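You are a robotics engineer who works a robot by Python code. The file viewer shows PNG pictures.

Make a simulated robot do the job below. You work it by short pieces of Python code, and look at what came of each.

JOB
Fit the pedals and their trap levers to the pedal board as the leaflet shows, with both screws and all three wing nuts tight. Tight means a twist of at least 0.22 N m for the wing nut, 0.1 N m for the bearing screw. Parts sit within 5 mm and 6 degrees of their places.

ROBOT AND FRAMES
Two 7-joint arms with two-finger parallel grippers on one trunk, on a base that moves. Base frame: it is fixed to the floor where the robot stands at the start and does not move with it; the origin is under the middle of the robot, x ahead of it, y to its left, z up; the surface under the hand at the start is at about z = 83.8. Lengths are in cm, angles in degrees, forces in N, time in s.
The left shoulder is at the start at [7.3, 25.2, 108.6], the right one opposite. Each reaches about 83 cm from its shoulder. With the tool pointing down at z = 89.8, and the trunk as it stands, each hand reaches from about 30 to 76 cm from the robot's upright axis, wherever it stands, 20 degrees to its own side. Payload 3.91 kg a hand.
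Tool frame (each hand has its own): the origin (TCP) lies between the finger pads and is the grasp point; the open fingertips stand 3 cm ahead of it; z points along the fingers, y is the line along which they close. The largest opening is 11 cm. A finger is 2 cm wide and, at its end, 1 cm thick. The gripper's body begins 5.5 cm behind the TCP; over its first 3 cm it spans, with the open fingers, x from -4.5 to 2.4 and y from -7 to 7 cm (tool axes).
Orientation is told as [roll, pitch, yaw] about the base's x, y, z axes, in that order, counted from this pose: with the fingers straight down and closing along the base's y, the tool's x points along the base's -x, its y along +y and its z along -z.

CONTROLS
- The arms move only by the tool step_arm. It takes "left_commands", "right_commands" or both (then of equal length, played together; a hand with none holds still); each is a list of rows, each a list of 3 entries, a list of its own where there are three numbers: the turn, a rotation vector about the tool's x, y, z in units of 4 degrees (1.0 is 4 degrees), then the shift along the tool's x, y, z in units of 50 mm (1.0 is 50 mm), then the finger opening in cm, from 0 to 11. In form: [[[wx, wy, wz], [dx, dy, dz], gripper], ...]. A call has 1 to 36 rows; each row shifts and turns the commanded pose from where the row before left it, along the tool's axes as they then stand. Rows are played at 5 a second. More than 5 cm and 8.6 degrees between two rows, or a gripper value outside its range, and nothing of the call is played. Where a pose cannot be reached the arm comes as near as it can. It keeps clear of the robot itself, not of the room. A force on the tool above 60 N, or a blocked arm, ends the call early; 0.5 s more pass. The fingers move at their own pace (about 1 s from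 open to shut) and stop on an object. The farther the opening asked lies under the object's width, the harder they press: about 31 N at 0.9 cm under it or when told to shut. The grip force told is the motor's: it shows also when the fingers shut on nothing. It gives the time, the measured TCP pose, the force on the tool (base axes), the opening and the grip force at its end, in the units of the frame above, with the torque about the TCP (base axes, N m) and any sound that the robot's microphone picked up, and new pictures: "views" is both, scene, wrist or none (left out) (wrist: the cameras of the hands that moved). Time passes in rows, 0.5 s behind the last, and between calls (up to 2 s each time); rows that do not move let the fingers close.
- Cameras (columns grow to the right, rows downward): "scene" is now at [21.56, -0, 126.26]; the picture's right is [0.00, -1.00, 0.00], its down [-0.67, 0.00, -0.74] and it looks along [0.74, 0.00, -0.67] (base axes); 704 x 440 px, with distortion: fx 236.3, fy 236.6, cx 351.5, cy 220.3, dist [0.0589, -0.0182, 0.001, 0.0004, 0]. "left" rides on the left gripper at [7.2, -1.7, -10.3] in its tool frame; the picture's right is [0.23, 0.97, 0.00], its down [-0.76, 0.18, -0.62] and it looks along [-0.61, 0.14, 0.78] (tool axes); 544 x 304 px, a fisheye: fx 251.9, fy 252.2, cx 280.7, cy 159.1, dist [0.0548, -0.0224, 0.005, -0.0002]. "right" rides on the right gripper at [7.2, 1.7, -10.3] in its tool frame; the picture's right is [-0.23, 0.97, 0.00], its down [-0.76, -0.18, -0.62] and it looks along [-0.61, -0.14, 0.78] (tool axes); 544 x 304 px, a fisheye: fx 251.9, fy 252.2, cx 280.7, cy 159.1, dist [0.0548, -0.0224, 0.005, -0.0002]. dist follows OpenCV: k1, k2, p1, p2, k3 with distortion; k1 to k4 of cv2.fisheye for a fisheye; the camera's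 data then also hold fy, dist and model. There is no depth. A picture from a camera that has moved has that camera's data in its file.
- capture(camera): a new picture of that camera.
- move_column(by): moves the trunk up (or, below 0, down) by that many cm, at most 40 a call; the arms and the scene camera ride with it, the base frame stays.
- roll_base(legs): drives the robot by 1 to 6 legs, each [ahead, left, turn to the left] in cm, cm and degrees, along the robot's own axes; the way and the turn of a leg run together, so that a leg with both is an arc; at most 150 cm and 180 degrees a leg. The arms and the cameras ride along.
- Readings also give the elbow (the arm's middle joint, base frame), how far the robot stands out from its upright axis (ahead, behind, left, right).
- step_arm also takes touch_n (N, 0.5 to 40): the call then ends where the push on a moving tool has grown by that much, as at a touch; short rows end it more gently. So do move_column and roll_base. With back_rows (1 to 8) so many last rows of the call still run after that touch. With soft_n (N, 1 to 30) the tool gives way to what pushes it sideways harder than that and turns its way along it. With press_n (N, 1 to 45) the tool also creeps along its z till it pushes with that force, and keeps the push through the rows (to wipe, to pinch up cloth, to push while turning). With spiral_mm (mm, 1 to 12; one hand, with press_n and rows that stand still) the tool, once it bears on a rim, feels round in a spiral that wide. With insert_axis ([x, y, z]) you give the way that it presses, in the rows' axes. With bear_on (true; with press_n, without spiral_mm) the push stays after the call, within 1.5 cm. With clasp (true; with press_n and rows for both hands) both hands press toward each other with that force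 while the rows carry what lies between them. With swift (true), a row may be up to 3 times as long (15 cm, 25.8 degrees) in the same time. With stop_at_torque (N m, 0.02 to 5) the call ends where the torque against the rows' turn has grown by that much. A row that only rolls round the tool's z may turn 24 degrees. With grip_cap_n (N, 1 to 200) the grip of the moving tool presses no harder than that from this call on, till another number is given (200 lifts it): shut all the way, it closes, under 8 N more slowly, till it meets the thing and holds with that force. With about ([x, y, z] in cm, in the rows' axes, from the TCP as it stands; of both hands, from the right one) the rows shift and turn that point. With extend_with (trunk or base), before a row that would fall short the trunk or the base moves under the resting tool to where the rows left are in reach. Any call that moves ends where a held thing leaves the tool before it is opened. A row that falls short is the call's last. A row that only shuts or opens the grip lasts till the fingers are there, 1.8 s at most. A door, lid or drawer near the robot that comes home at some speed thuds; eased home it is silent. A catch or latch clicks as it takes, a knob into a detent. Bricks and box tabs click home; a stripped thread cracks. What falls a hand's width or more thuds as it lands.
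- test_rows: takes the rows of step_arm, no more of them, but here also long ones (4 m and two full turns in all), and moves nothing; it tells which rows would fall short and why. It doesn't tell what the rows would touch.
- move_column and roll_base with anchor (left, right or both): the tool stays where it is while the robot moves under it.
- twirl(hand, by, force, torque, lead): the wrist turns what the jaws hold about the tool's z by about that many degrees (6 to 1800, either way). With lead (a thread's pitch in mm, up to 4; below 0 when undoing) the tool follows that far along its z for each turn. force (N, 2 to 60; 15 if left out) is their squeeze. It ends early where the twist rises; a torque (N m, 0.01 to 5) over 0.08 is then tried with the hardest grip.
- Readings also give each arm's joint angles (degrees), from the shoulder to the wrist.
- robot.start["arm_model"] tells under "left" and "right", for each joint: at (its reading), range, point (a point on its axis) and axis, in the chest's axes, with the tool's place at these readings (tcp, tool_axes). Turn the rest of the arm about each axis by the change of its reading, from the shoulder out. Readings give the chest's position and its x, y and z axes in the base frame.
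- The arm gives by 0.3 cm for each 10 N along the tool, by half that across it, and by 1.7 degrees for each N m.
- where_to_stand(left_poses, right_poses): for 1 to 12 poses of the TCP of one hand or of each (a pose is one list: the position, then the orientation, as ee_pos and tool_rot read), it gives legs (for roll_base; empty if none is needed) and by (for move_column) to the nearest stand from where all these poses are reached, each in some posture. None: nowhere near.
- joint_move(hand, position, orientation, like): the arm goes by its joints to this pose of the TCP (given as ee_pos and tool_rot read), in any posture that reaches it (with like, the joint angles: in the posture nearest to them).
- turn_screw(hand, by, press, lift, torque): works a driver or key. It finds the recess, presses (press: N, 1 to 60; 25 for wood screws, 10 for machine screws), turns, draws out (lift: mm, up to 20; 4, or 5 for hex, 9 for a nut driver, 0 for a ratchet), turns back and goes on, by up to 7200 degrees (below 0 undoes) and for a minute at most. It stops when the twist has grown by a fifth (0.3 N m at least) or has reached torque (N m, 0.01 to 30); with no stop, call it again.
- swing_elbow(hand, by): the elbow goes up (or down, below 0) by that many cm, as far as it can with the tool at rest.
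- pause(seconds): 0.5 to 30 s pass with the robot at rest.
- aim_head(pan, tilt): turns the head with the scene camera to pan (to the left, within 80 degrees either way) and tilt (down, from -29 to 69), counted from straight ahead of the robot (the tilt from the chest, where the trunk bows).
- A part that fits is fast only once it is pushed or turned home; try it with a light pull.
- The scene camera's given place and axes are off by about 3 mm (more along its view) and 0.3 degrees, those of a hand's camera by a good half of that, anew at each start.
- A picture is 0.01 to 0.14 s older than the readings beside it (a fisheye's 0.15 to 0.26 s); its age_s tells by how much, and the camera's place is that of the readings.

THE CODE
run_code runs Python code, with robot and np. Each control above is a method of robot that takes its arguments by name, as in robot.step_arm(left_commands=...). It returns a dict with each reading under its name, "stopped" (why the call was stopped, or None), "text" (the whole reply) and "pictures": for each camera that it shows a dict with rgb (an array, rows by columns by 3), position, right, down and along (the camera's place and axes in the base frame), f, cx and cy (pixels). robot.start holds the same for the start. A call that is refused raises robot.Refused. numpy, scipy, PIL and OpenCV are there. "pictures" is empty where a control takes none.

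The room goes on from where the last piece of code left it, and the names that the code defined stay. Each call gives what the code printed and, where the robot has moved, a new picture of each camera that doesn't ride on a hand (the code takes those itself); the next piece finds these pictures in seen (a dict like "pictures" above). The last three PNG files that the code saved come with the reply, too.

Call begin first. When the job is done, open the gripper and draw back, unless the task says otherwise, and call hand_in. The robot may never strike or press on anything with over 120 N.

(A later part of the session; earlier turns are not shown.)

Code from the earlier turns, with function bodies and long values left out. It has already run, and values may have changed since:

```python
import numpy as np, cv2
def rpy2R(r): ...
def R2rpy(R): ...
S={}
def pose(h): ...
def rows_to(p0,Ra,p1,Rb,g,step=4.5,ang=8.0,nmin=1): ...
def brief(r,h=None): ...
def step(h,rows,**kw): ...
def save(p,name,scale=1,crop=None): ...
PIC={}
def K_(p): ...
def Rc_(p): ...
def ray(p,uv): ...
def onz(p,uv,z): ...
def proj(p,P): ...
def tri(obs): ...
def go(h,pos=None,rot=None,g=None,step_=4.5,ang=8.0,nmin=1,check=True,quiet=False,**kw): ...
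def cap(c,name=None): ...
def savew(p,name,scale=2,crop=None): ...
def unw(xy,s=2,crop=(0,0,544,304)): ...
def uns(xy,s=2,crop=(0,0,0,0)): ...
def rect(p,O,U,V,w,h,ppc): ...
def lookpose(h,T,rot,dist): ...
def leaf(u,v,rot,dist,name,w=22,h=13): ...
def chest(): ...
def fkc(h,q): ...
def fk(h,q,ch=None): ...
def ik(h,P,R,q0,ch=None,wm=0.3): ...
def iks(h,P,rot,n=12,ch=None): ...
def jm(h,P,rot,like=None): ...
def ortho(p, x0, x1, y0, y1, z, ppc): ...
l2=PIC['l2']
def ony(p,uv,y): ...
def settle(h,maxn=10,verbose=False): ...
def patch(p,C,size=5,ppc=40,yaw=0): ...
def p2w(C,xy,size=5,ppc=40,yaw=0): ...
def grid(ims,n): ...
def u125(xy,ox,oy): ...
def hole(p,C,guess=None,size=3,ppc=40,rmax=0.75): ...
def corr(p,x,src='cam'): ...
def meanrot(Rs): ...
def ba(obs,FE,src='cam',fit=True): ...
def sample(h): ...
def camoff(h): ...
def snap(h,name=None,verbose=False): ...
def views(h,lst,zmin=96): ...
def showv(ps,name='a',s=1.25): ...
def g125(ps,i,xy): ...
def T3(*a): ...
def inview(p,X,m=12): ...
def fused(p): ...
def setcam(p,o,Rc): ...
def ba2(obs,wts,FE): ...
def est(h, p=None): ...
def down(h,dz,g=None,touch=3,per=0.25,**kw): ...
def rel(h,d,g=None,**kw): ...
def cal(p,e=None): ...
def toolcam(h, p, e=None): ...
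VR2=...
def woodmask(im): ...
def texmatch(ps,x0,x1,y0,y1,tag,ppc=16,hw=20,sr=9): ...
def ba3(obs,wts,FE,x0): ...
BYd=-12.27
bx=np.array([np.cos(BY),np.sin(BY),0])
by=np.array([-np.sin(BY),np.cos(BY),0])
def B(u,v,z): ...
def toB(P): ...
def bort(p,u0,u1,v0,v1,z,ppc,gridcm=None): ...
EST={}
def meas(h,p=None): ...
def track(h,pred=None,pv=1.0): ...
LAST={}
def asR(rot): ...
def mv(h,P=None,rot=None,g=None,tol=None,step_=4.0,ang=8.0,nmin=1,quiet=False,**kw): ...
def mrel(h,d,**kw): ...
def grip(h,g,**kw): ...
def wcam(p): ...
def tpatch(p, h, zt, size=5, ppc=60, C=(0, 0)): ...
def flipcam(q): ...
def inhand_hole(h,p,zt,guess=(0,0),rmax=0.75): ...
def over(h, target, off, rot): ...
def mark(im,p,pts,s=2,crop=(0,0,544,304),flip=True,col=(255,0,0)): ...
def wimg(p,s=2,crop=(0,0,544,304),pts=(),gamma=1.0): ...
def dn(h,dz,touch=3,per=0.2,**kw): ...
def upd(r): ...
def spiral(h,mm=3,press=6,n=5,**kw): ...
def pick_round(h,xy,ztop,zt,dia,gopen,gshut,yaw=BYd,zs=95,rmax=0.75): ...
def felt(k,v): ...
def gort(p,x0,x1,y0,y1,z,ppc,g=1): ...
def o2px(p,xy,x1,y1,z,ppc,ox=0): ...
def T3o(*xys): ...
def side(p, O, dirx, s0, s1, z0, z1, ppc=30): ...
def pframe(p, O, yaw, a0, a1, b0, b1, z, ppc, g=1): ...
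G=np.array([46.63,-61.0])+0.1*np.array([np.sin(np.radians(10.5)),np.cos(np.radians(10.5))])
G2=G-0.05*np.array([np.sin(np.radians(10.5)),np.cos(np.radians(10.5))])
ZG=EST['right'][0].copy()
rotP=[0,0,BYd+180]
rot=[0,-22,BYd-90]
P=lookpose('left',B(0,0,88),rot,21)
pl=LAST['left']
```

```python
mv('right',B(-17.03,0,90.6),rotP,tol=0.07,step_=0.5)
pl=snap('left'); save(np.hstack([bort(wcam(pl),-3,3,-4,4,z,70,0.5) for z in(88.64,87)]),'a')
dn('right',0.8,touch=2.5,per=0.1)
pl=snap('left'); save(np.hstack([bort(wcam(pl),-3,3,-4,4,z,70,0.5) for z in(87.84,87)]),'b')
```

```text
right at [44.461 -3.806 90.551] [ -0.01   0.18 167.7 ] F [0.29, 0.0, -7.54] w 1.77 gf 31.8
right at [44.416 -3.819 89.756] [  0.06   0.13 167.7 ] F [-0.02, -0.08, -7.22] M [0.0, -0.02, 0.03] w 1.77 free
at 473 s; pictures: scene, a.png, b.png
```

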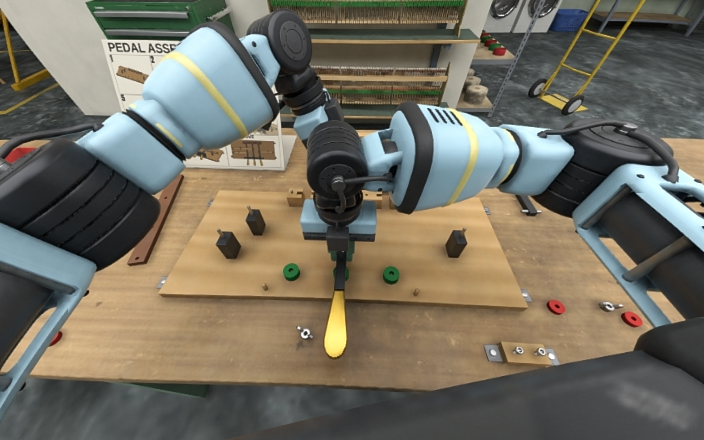

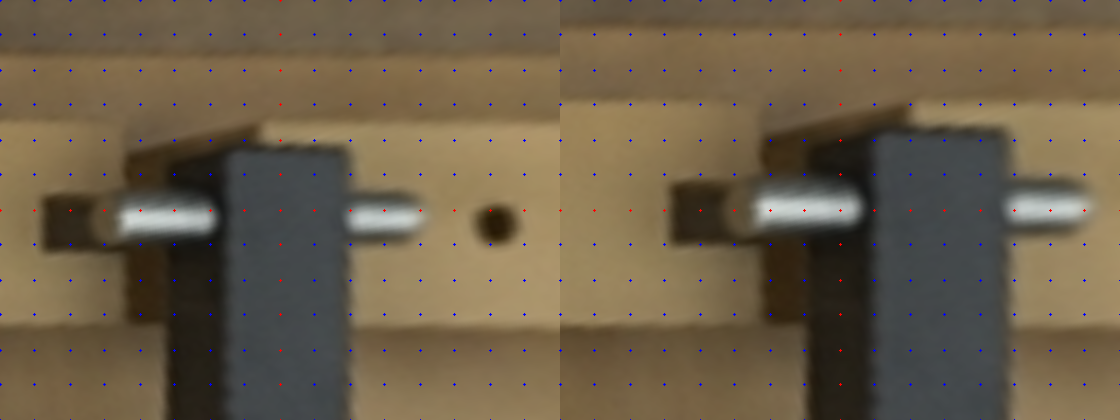

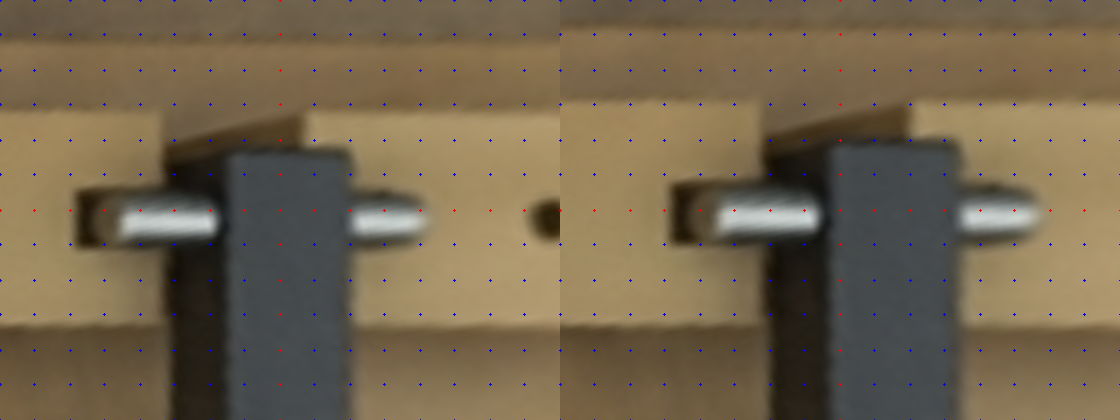

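```python
mrel('right',0.05*bx,quiet=True)
dn('right',1.5,touch=5,per=0.1)
pl=snap('left'); save(np.hstack([bort(wcam(pl),-3,3,-4,4,z,70,0.5) for z in(86.6,87)]),'b'); save(wimg(pl,2.5),'a')
```

```text
right at [44.387 -3.833 88.596] [  0.05   0.03 167.7 ] F [-0.06, -0.08, -6.04] M [0.02, 0.05, -0.03] w 1.77 TOUCH
at 481 s; pictures: scene, b.png, a.png
```

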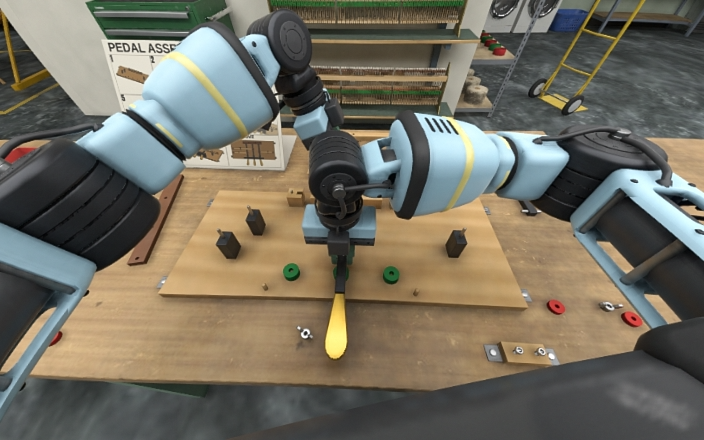

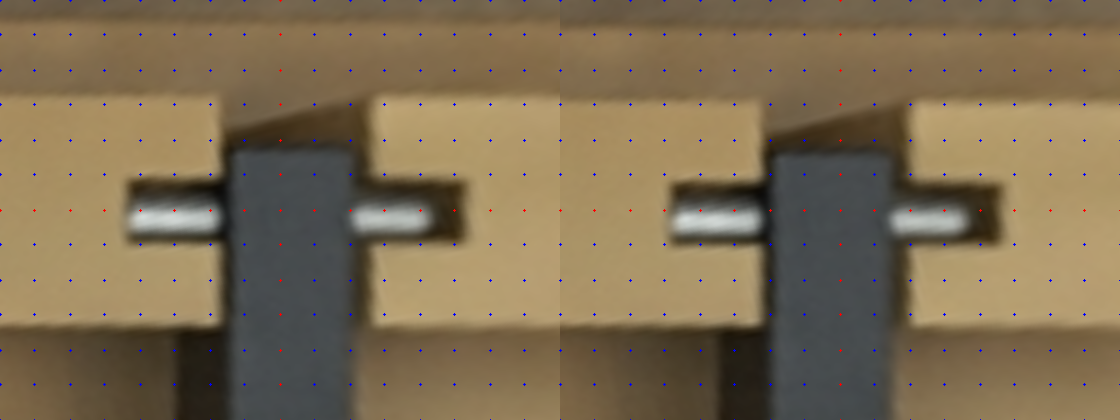

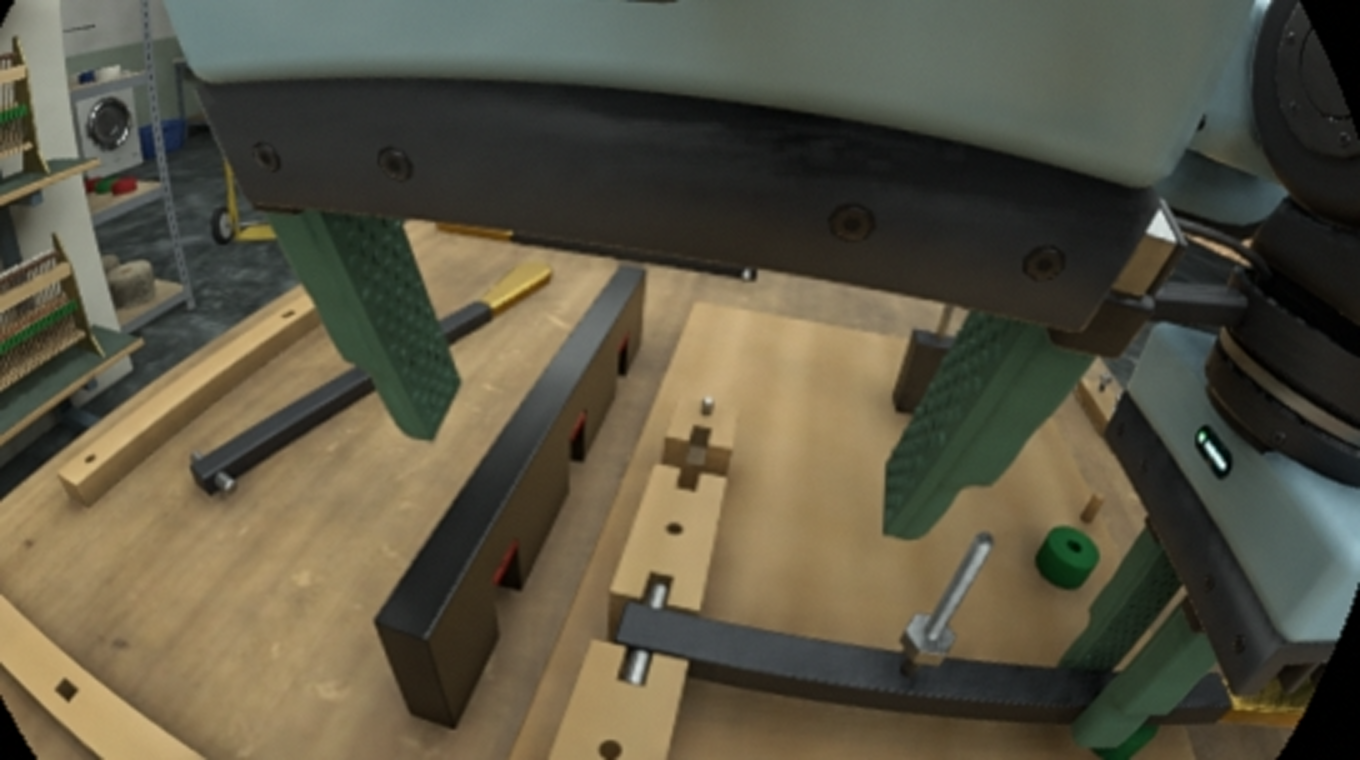

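```python
grip('right',4.0); mrel('right',[0,0,4],step_=1.5,quiet=True)
pl=snap('left'); save(bort(wcam(pl),-22,3,-5,5,86.6,40,1),'b')
mv('left',B(-5,28,101),[0,0,BYd-90],quiet=True); mv('left',[45,36,101],[0,0,BYd],quiet=True)
mrel('right',[0,0,8],step_=2,quiet=True)
mv('right',[52,-25,102],[0,0,-102],g=11,quiet=True)
mv('right',[58,-30,103],[0,-20,-20],g=11,quiet=True)
VR3=views('right',[((80,-30,83),[0,-35,-12],30),((73,-55,83),[0,-35,-40],30)],99)
showv(VR3,'a',1.25)
print(robot.where_to_stand(right_poses=[[78,-33,85.2,0,0,-115]])['text'])
print(robot.where_to_stand(right_poses=[[69,-56,85.2,0,0,-14]])['text'])
```

```text
grip 3.99 0.0 [-0.2, -0.22, -0.26] None
[68.89, -27.03, 98.94] [0.2, -34.9, -12.3] [127.6, 40.1, -90.4, 85.1, -114.7, 75.8, -120.0]
[64.74, -47.03, 99.18] [0.2, -34.9, -39.7] [127.9, 56.9, -90.0, 83.9, -118.8, 82.3, -112.7]
legs: [[22.5, 0.0, 0.0], [0.0, 0.0, 15.0]]
by: 10.0
legs: [[15.0, -7.5, 0.0]]
by: 0.0
at 518 s; pictures: scene, b.png, a.png
```

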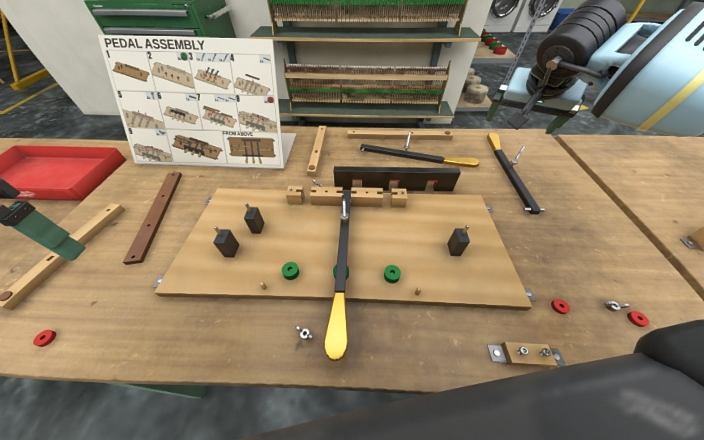

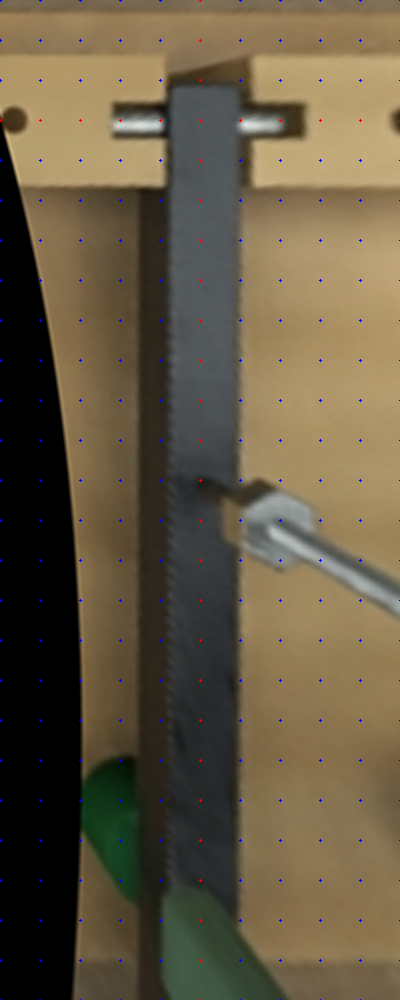

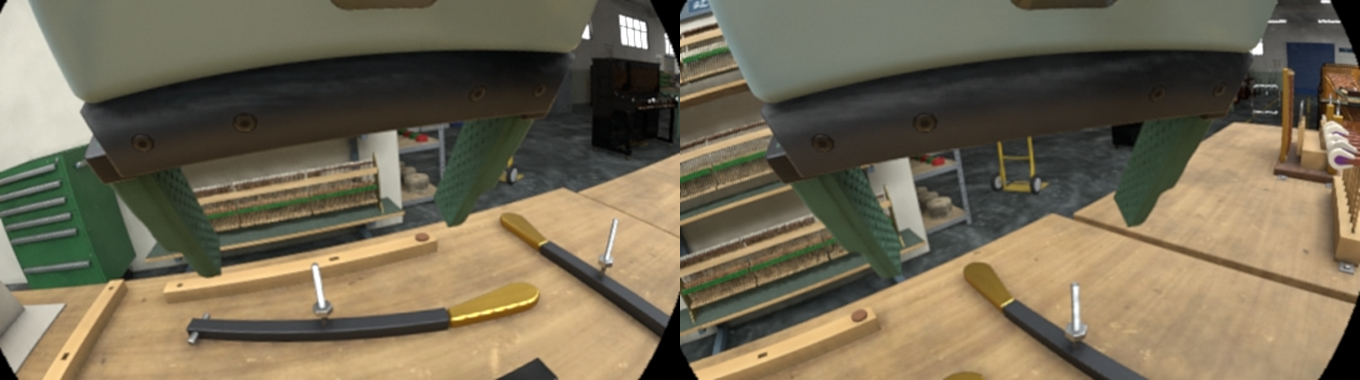

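```python
save(gort(cal(VR3[0]),64,98,-66,-8,83.2,23),'a')
save(np.hstack([gort(cal(p),48,90,-65,-46,83.2,24) for p in (VR3[1],VR2[4])]),'b')
print(S['chest position'],S['trunk travel left (down, up)'],S['robot x, y, heading'])
```

```text
[5.7, 0.03, 109.63] [-34.7, 16.7] [-0.07, 0.2, 0.2]
at 518 s; pictures: a.png, b.png
```

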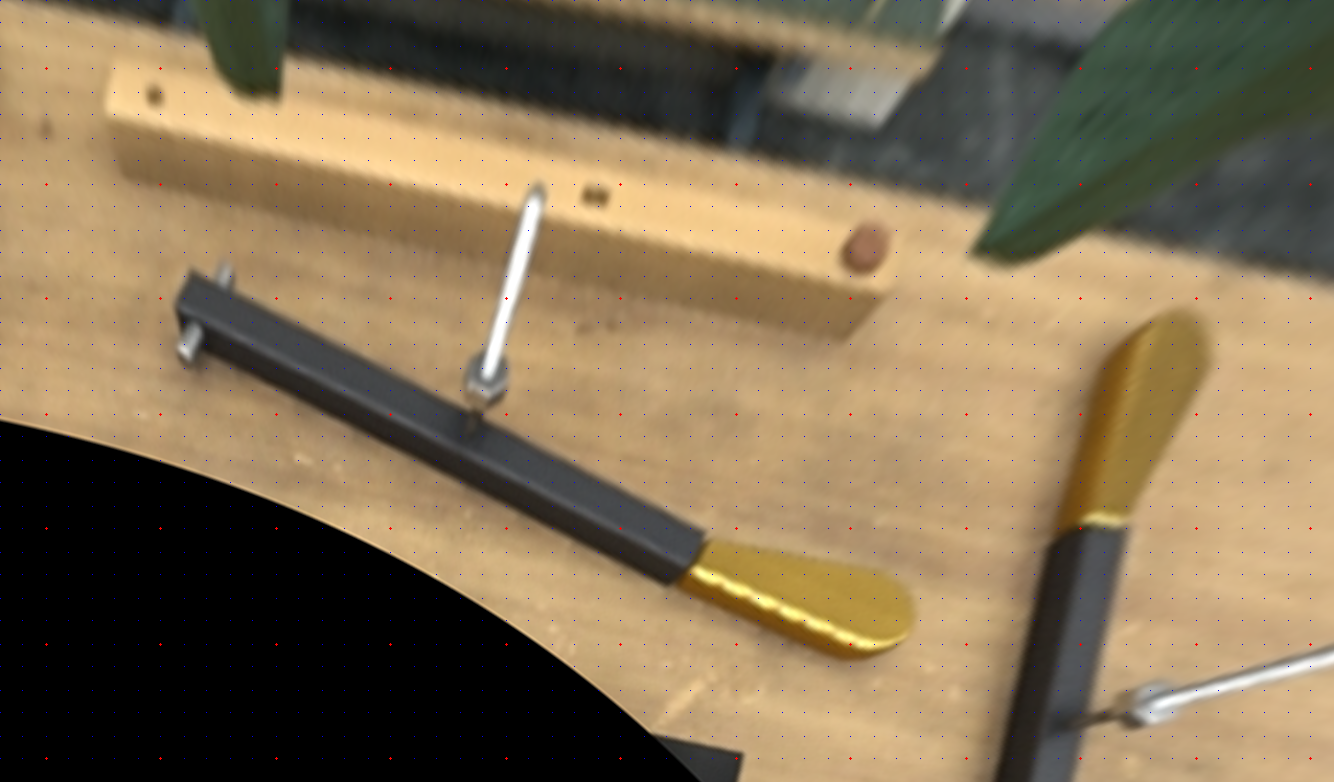

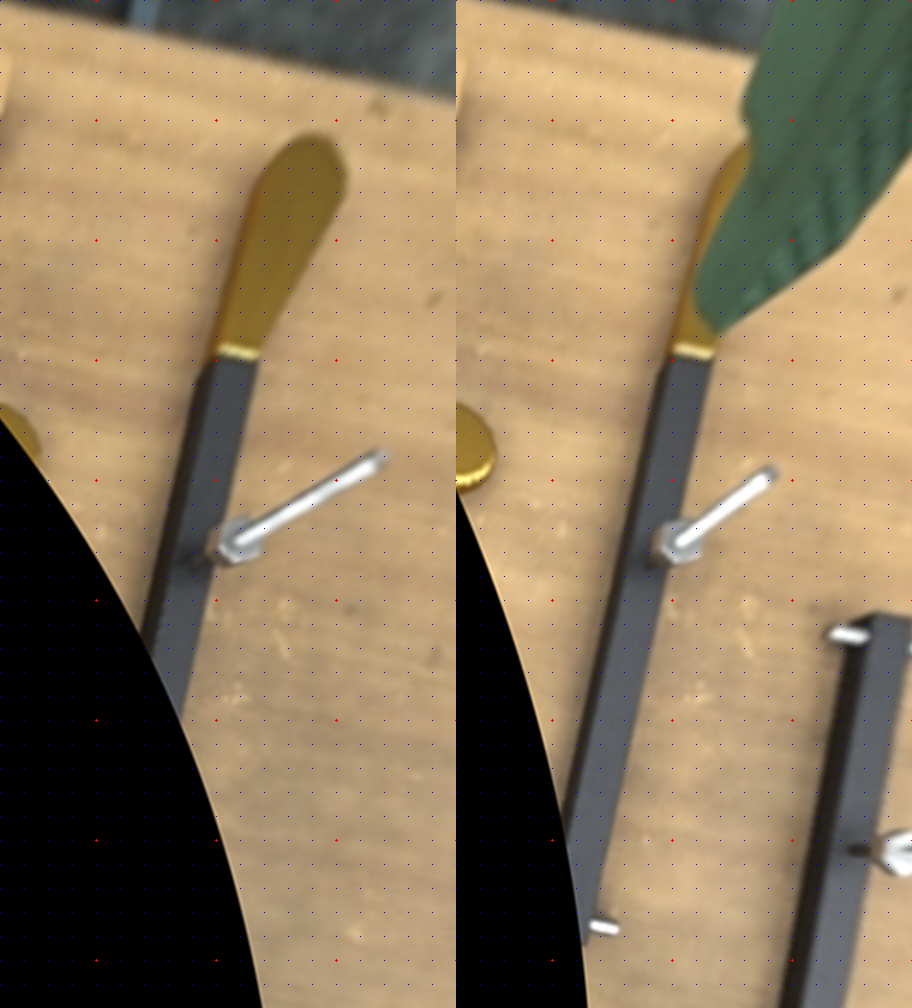

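```python
for uv in [(283,333),(288,326)]: print(toB(onz(PIC['s2'],uv,0)),onz(PIC['s2'],uv,0))
print('edge',toB(onz(l2,unw((668,450),2.5),82)),'robot',toB(np.array([0,0,0.])))
mv('right',[52,-35,102],[0,0,-60],quiet=True)
mv('left',[36,45,98],[0,0,-100],quiet=True)
try:
    mv('left',[20,52,92],[25,-25,-100],quiet=True)
except RuntimeError as e: print(e)
print(S['left_joint angles'])
save(wimg(LAST['left'],2.5),'a')
```

```text
[-32.114  58.567  -0.   ] [42.189 56.635 -0.   ]
[-28.397  59.471   0.   ] [46.014 56.728  0.   ]
edge [-36.424  14.431  82.   ] robot [-61.304  -5.74    0.   ]
[128.3, 138.2, -93.7, 122.6, 118.6, -80.9, -111.7]
at 531 s; pictures: scene, a.png
```

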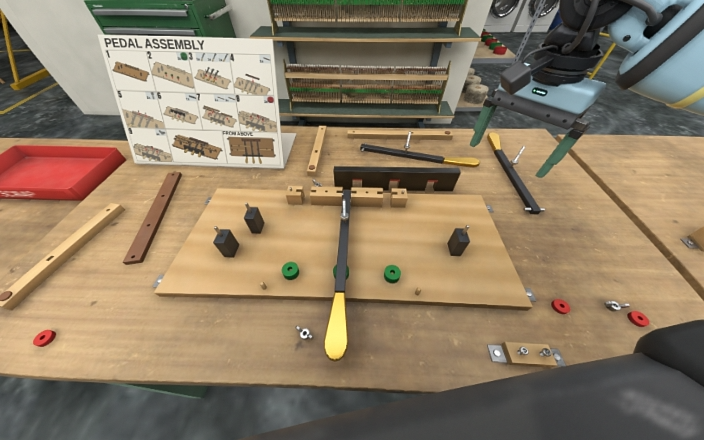

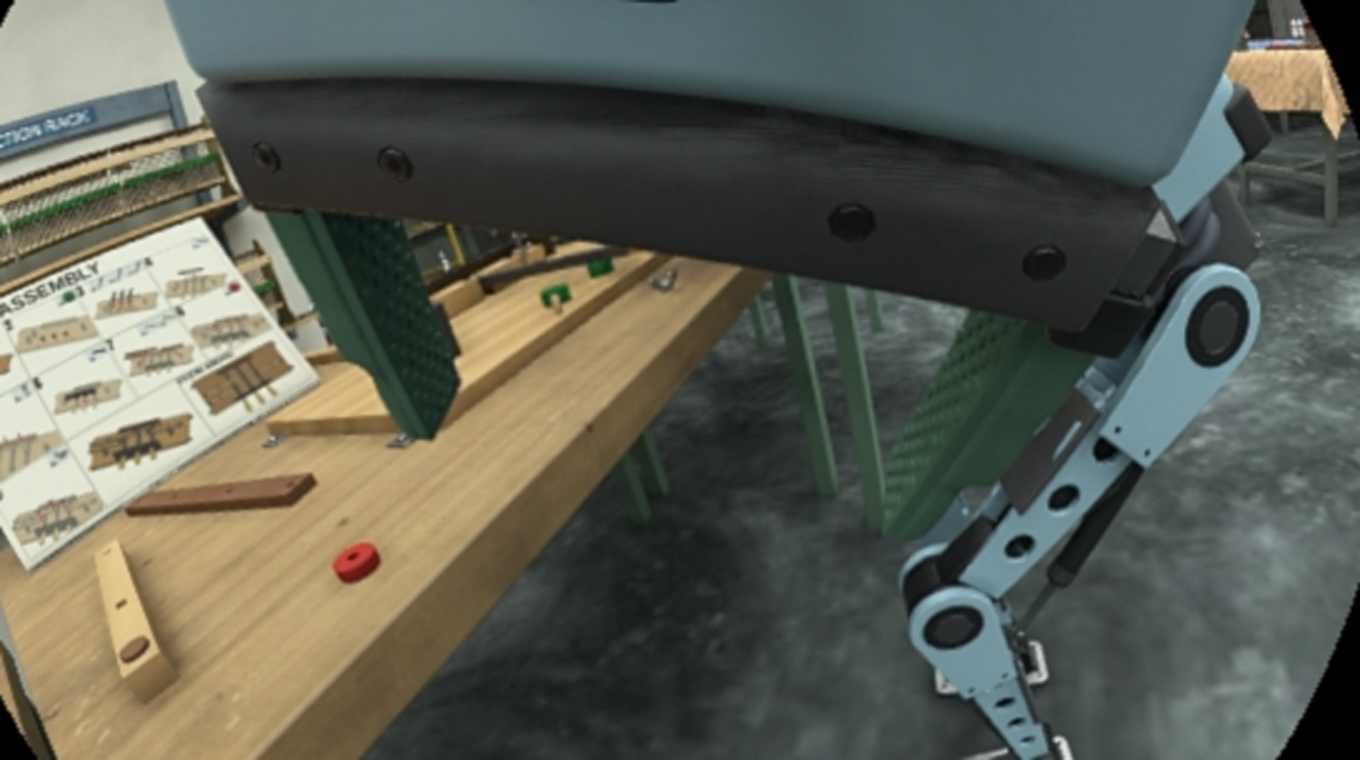

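```python
mv('left',[28,48,100],[0,0,-100],quiet=True)
mv('left',[40,42,102],[0,0,-40],quiet=True)
def drive(legs,**kw):
    r=upd(robot.roll_base(legs=legs,**kw)); print(r['stopped'],r['robot x, y, heading'],r['chest position'],r['left_ee_pos'],r['right_ee_pos'],r['right_force']); EST.clear(); return r
r=drive([[10,-3,0]])
sc=r['pictures']['scene']
save(bort(sc,-40,8,-40,40,85.4,16,1),'a')
```

```text
None [9.82, -2.74, -0.1] [15.61, -3.14, 109.98] [50.33, 39.01, 101.77] [62.0, -38.15, 101.76] [-0.1, -0.4, 0.4]
at 539 s; pictures: scene, a.png
```

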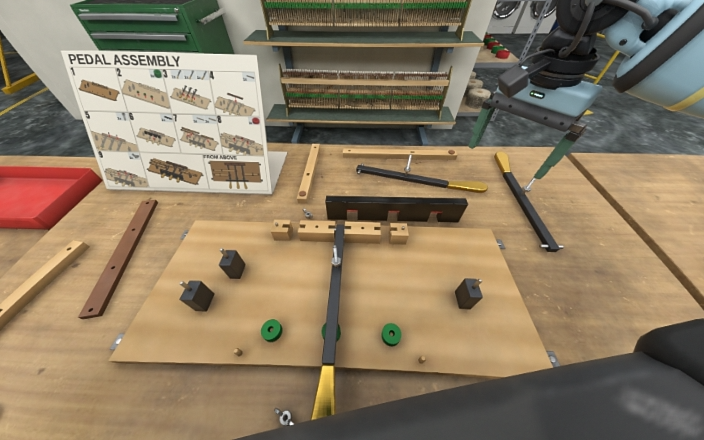

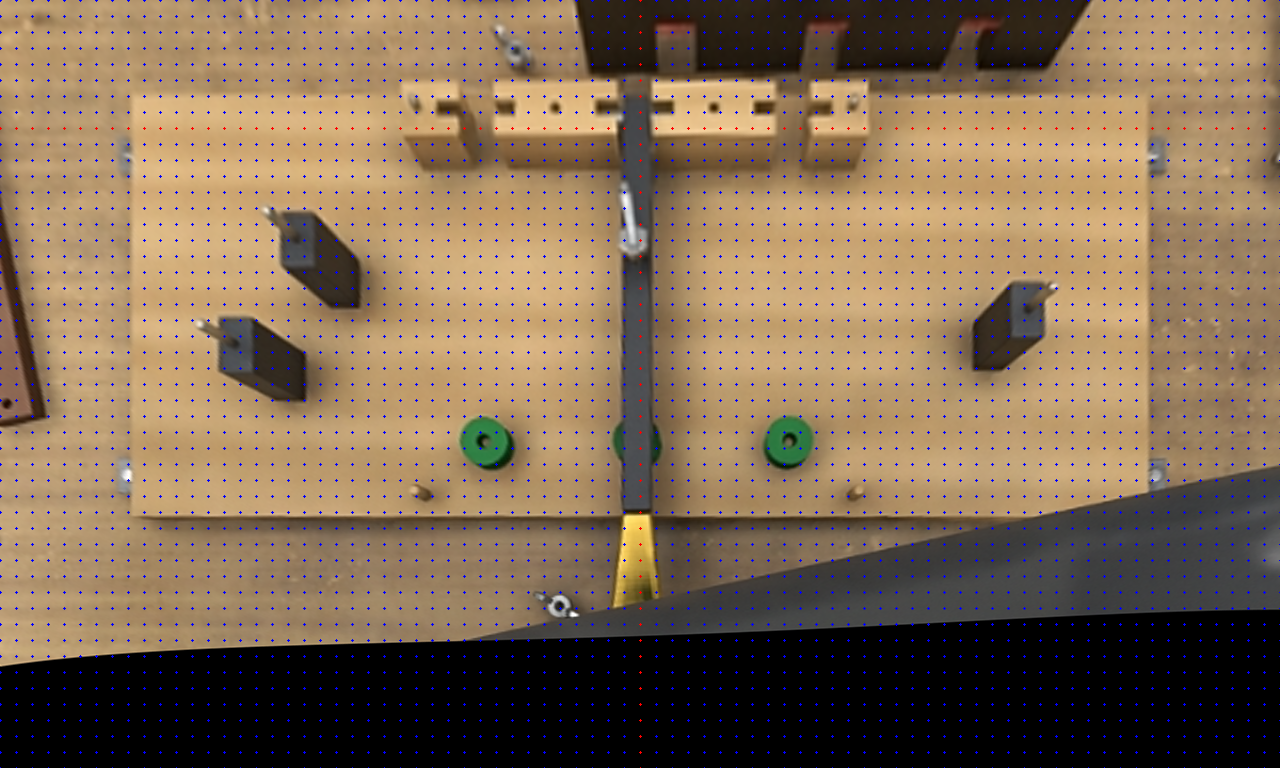

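```python
GB=np.array([68.9,-54.65]); 
mv('right',[*GB,97],[0,0,-60],g=4.5,quiet=True); print(S['right_joint angles'])
pa=LAST['right']
mv('right',[*GB,95],[0,0,-101.4],quiet=True); pb=LAST['right']
save(np.hstack([pframe(wcam(p),GB,-11.4,-20,17,-4,4,z,30) for p in (pa,pb) for z in(83.2,85.35)]),'a')
for q,m,el in iks('right',[*GB,85.2],[0,0,-11.4],n=1)+iks('right',[*GB,85.2],[0,0,-30],n=1): print(q.round(0))
```

```text
[124.2, 55.0, -82.4, 59.3, -93.6, 100.4, -116.0]
[ 116.   56.  -90.   62.  -90.   85. -163.]
[ 116.   56.  -90.   62.  -90.   85. -145.]
at 549 s; pictures: scene, a.png
```

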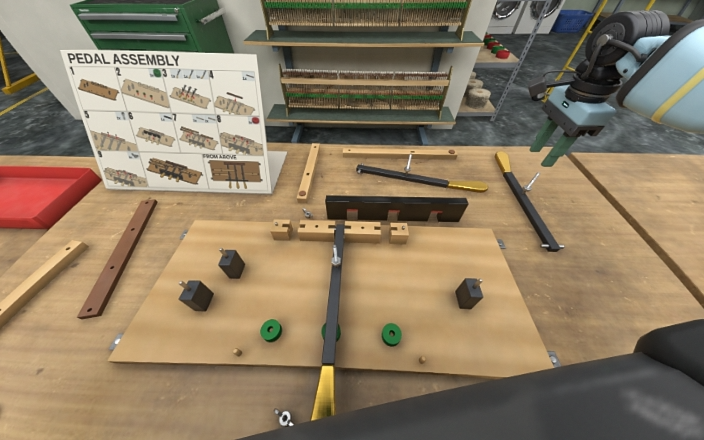

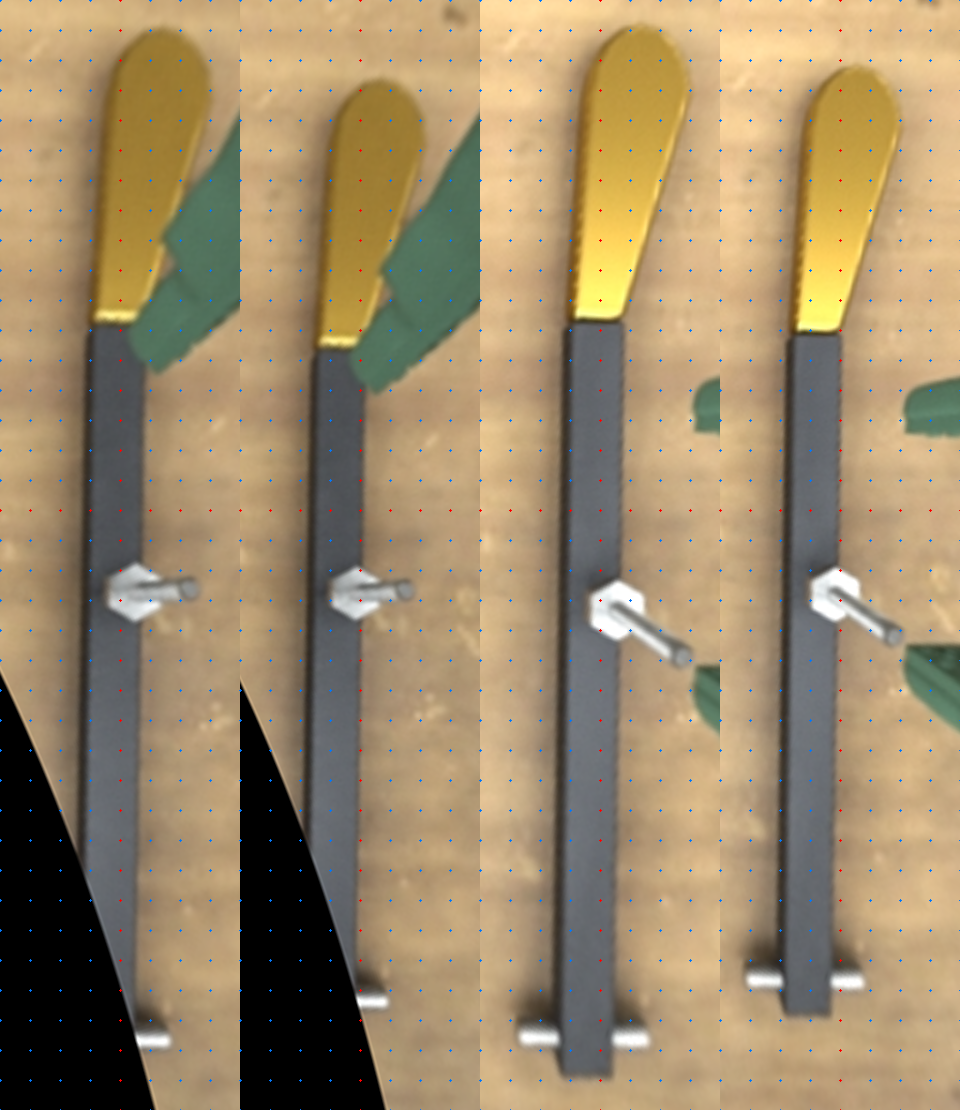

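```python
def fr(O,yaw,a,b):
    c,s=np.cos(np.radians(yaw)),np.sin(np.radians(yaw)); return np.array([O[0]+a*c-b*s,O[1]+a*s+b*c])
G=fr(GB,-11.4,-0.45,0.18)
mv('right',[*G,95],[0,0,-12.2],quiet=True)
mv('right',[*G,89.5],[0,0,-12.2],tol=0.1,step_=2); print(S['right_joint angles'])
p=LAST['right']
save(np.hstack([pframe(wcam(p),G,-12.2,-8,8,-4,4,z,50) for z in(83.2,85.35)]),'a')
```

```text
right at [ 68.445 -54.362  89.49 ] [ -0.26  -0.14 -12.25] F [-0.13, -0.18, -0.14] w 4.49 gf 0.0
[117.0, 57.6, -85.2, 64.2, -92.8, 91.0, -161.3]
at 563 s; pictures: scene, a.png
```

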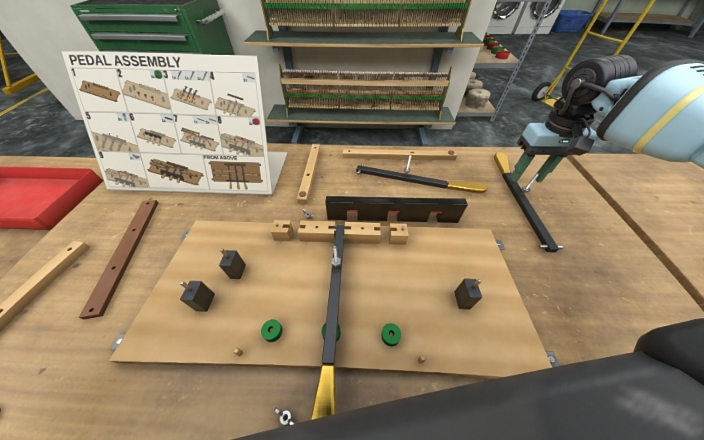

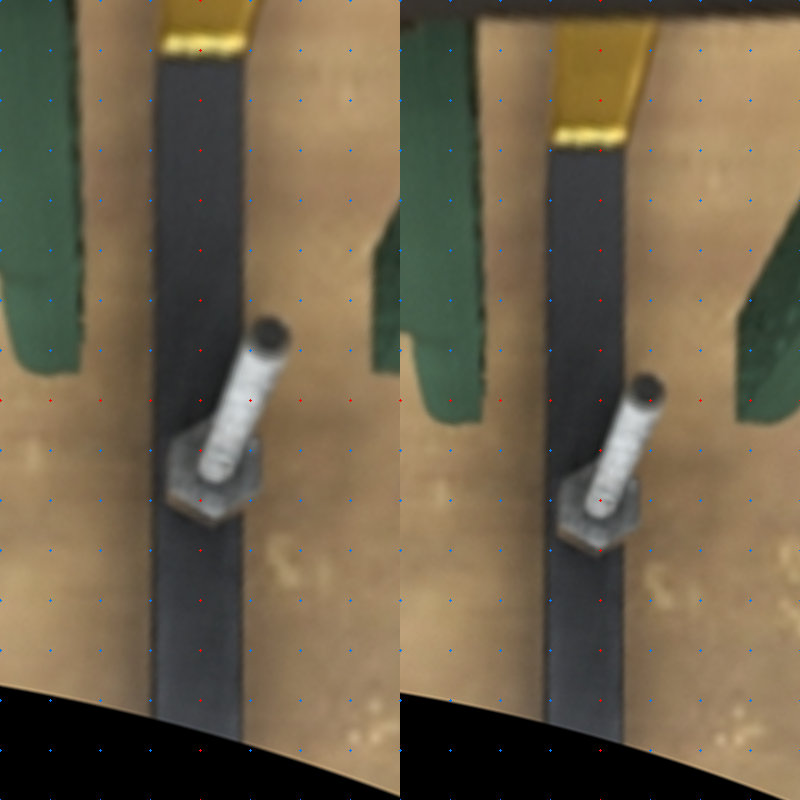

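```python
G=fr(G,-12.2,0.1,0.03)
mv('right',[*G,85.3],[0,0,-12.2],tol=0.08,step_=1,touch_n=5)
grip('right',0); ZG=EST['right'][0].copy(); print(ZG)
mrel('right',[0,0,1.5],step_=0.5); print(S['right_moment'])
p=LAST['right']
save(wimg(p,2),'a'); save(np.hstack([tpatch(p,'right',ZG[2]-z,8,60,C=(2,0)) for z in(83.2,85.35)]),'b')
```

```text
right at [ 68.581 -54.4    85.295] [  0.01   0.16 -12.32] F [-0.29, -0.17, -0.21] w 4.49 gf 0.1
grip 1.77 31.0 [0.07, -0.86, -0.19] None
[ 68.571 -54.419  85.291]
right at [ 68.58  -54.472  86.806] [ -0.03   0.24 -12.29] F [-0.38, -0.36, -7.39] w 1.77 gf 31.0
[0.03, 0.02, -0.01]
at 576 s; pictures: scene, a.png, b.png
```

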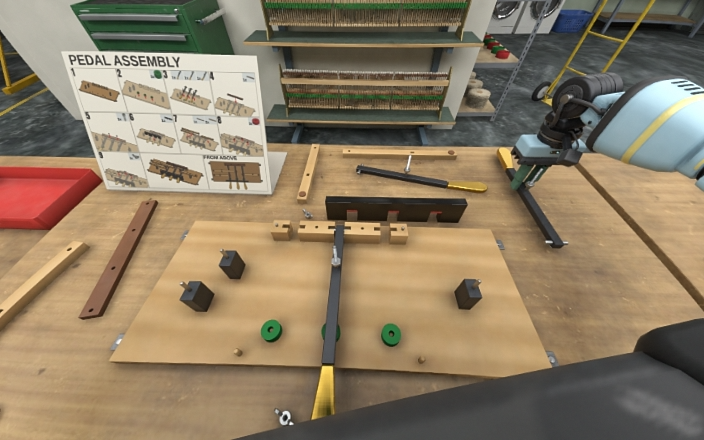

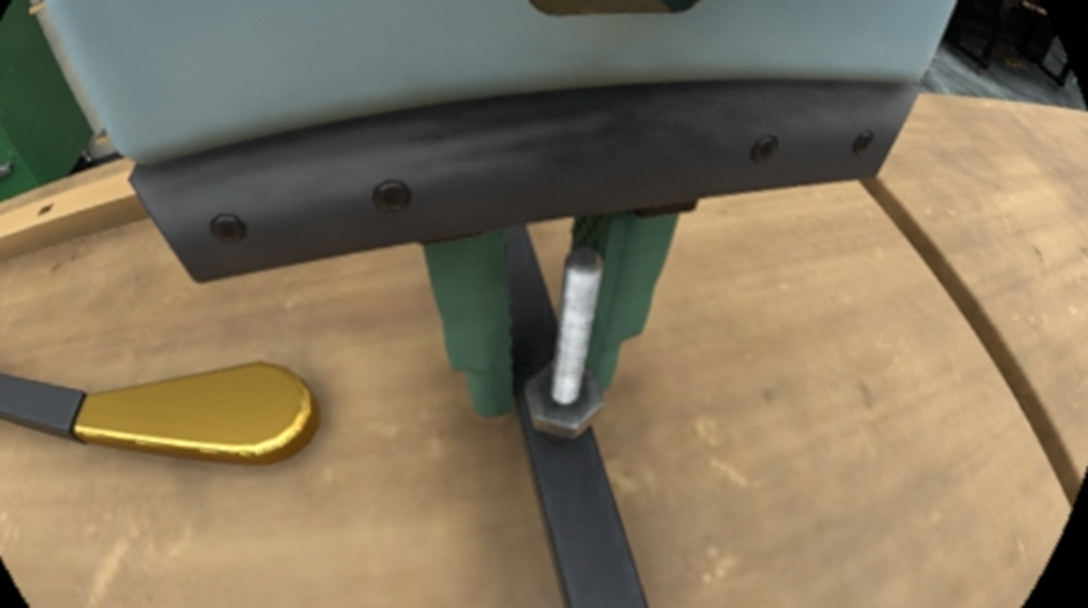

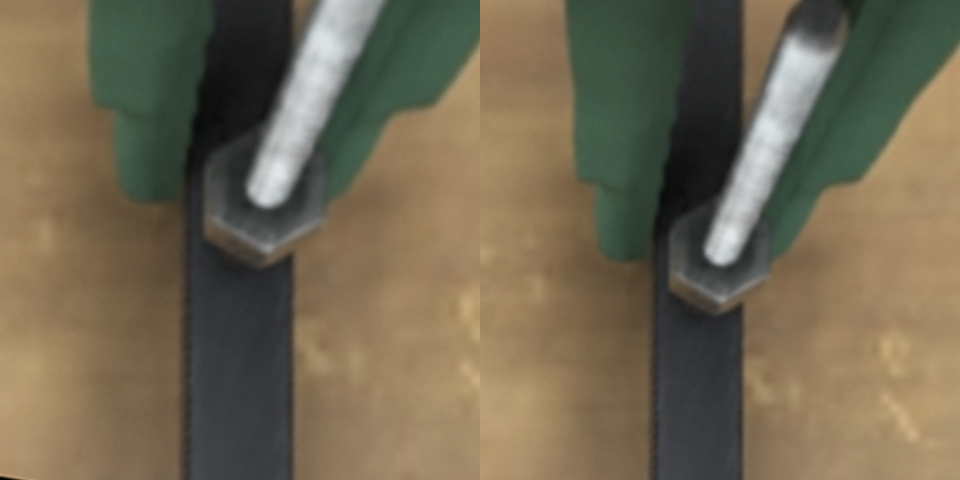

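```python
mv('right',[66,-54,95],[0,0,-12.3],step_=2,quiet=True)
mv('right',[62,-52,95],[0,0,-102],step_=2,ang=5,quiet=True)
mv('right',[62,-50,96],rotP,step_=2,ang=5,quiet=True); print(S['right_joint angles'],S['right_moment'])
r=drive([[-10,3,0]])
mrel('right',[0,0,2],step_=1,quiet=True)
mv('right',B(-17.15,9.5,98),rotP,step_=2.2,quiet=True)
mv('right',B(-17.15,9.5,91.4),rotP,step_=1.5,tol=0.08)
mv('left',B(-2,30,101),[0,0,BYd-90],quiet=True)
rot=[0,-22,BYd-90]; P=lookpose('left',B(0.5,9.5,88),rot,21)
mv('left',P,rot,g=11)
pl=LAST['left']; track('right',EST['right'][:2],0.04**2); print(toB(EST['right'][0]))
save(wimg(pl,2.5),'a')
save(np.hstack([bort(wcam(pl),-4,3,5.5,13.5,z,80,0.5) for z in(EST['right'][0][2]-ZG[2]+83.2,87)]),'b')
```

```text
[122.3, 67.4, -81.9, 88.2, -89.8, 100.0, 33.2] [-0.01, 0.0, 0.03]
None [-0.33, -0.07, -0.2] [5.3, 0.04, 109.78] [40.1, 42.22, 101.93] [51.99, -46.85, 96.03] [-0.2, 0.3, -8.4]
right at [46.418  5.536 91.428] [  0.01  -0.17 167.71] F [-0.41, 0.04, -7.25] w 1.77 gf 31.0
left at [64.286  3.804 97.74 ] [   0.01  -21.65 -102.3 ] F [0.33, 0.26, -0.03] w 11.0 gf 0.1
[-17.111   9.55   91.44 ]
at 624 s; pictures: scene, a.png, b.png
```

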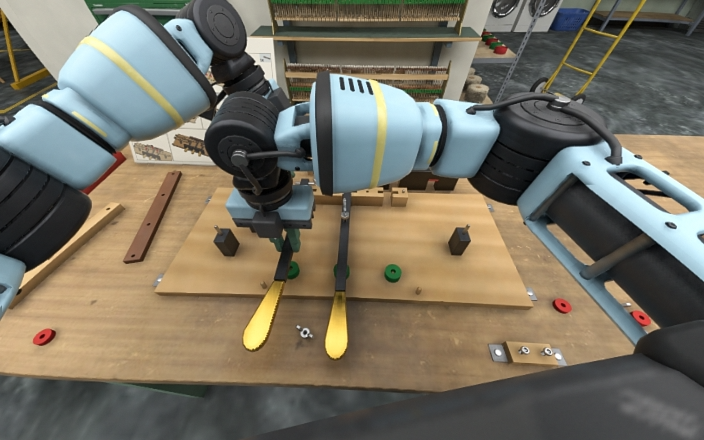

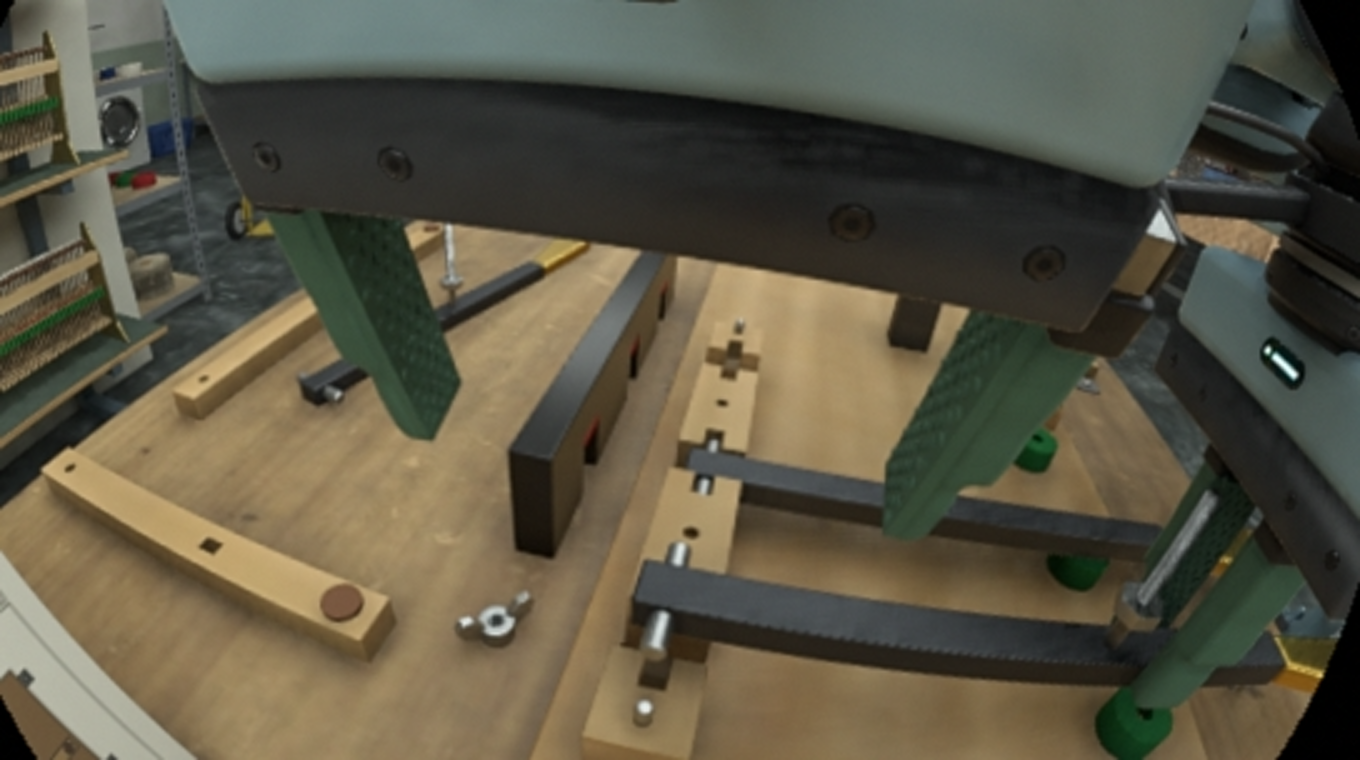

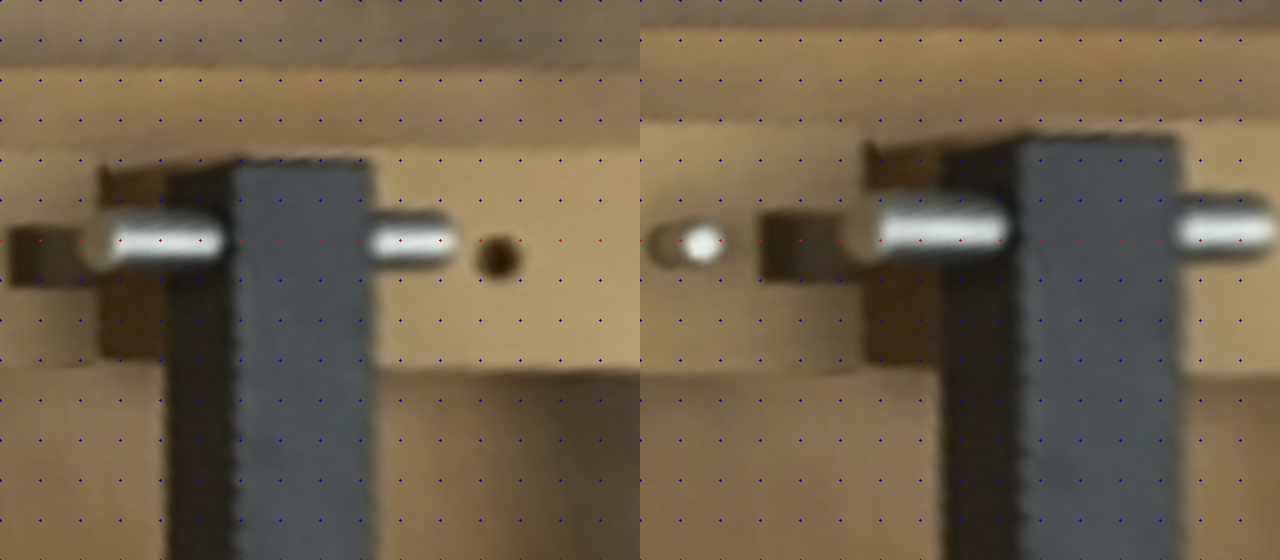

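```python
mv('right',B(-17.18,9.45,90.7),rotP,tol=0.07,step_=0.5)
dn('right',0.8,touch=2.5,per=0.1)
pl=snap('left'); a=np.hstack([bort(wcam(pl),-3,3,5.5,13.5,z,70,0.5) for z in(EST['right'][0][2]-ZG[2]+83.2,87)])
save(a,'a')
```

```text
right at [46.336  5.514 90.715] [  0.04  -0.18 167.69] F [-0.04, 0.07, -7.26] w 1.77 gf 31.0
right at [46.298  5.543 89.934] [ -0.07  -0.15 167.71] F [0.14, 0.47, -7.29] M [-0.01, 0.0, -0.02] w 1.77 free
at 632 s; pictures: scene, a.png
```

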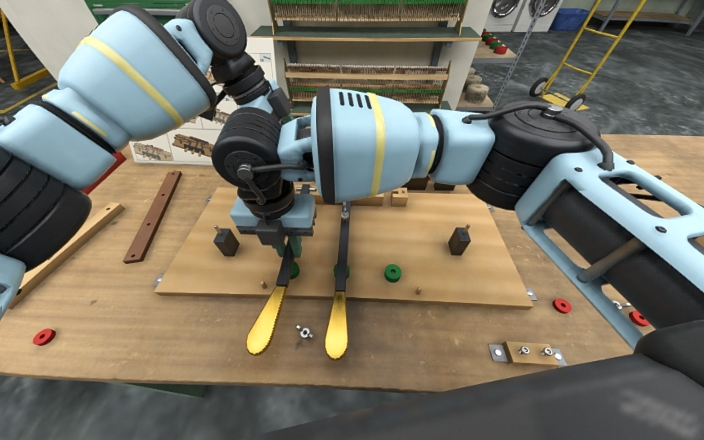

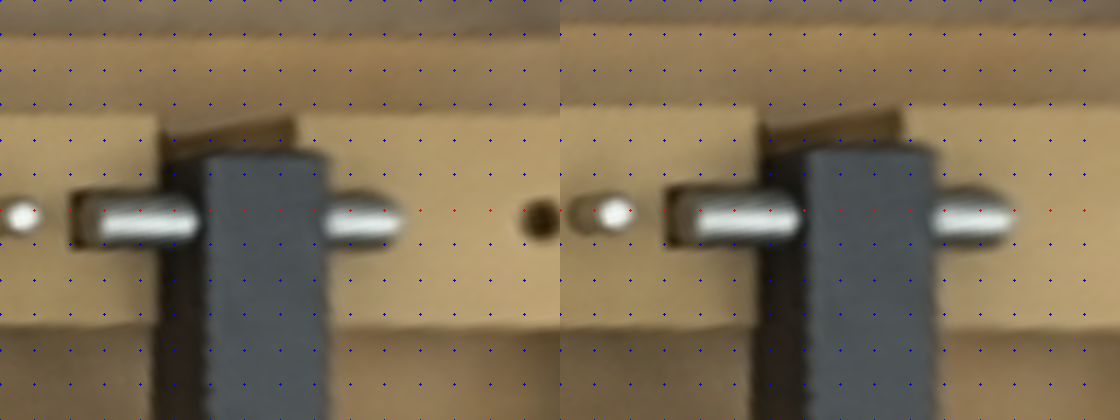

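```python
mrel('right',0.07*bx-0.08*by,quiet=True)
dn('right',1.5,touch=5,per=0.1); print('expected',ZG[2]+3.4)
pl=snap('left'); save(np.hstack([bort(wcam(pl),-3,3,5.5,13.5,z,70,0.5) for z in(86.6,87)]),'b')
```

```text
right at [46.359  5.435 88.937] [  0.16  -0.   167.93] F [-3.09, 0.44, -7.05] M [-0.01, 0.01, -0.09] w 1.77 TOUCH
expected 88.69107894962801
at 641 s; pictures: scene, b.png
```

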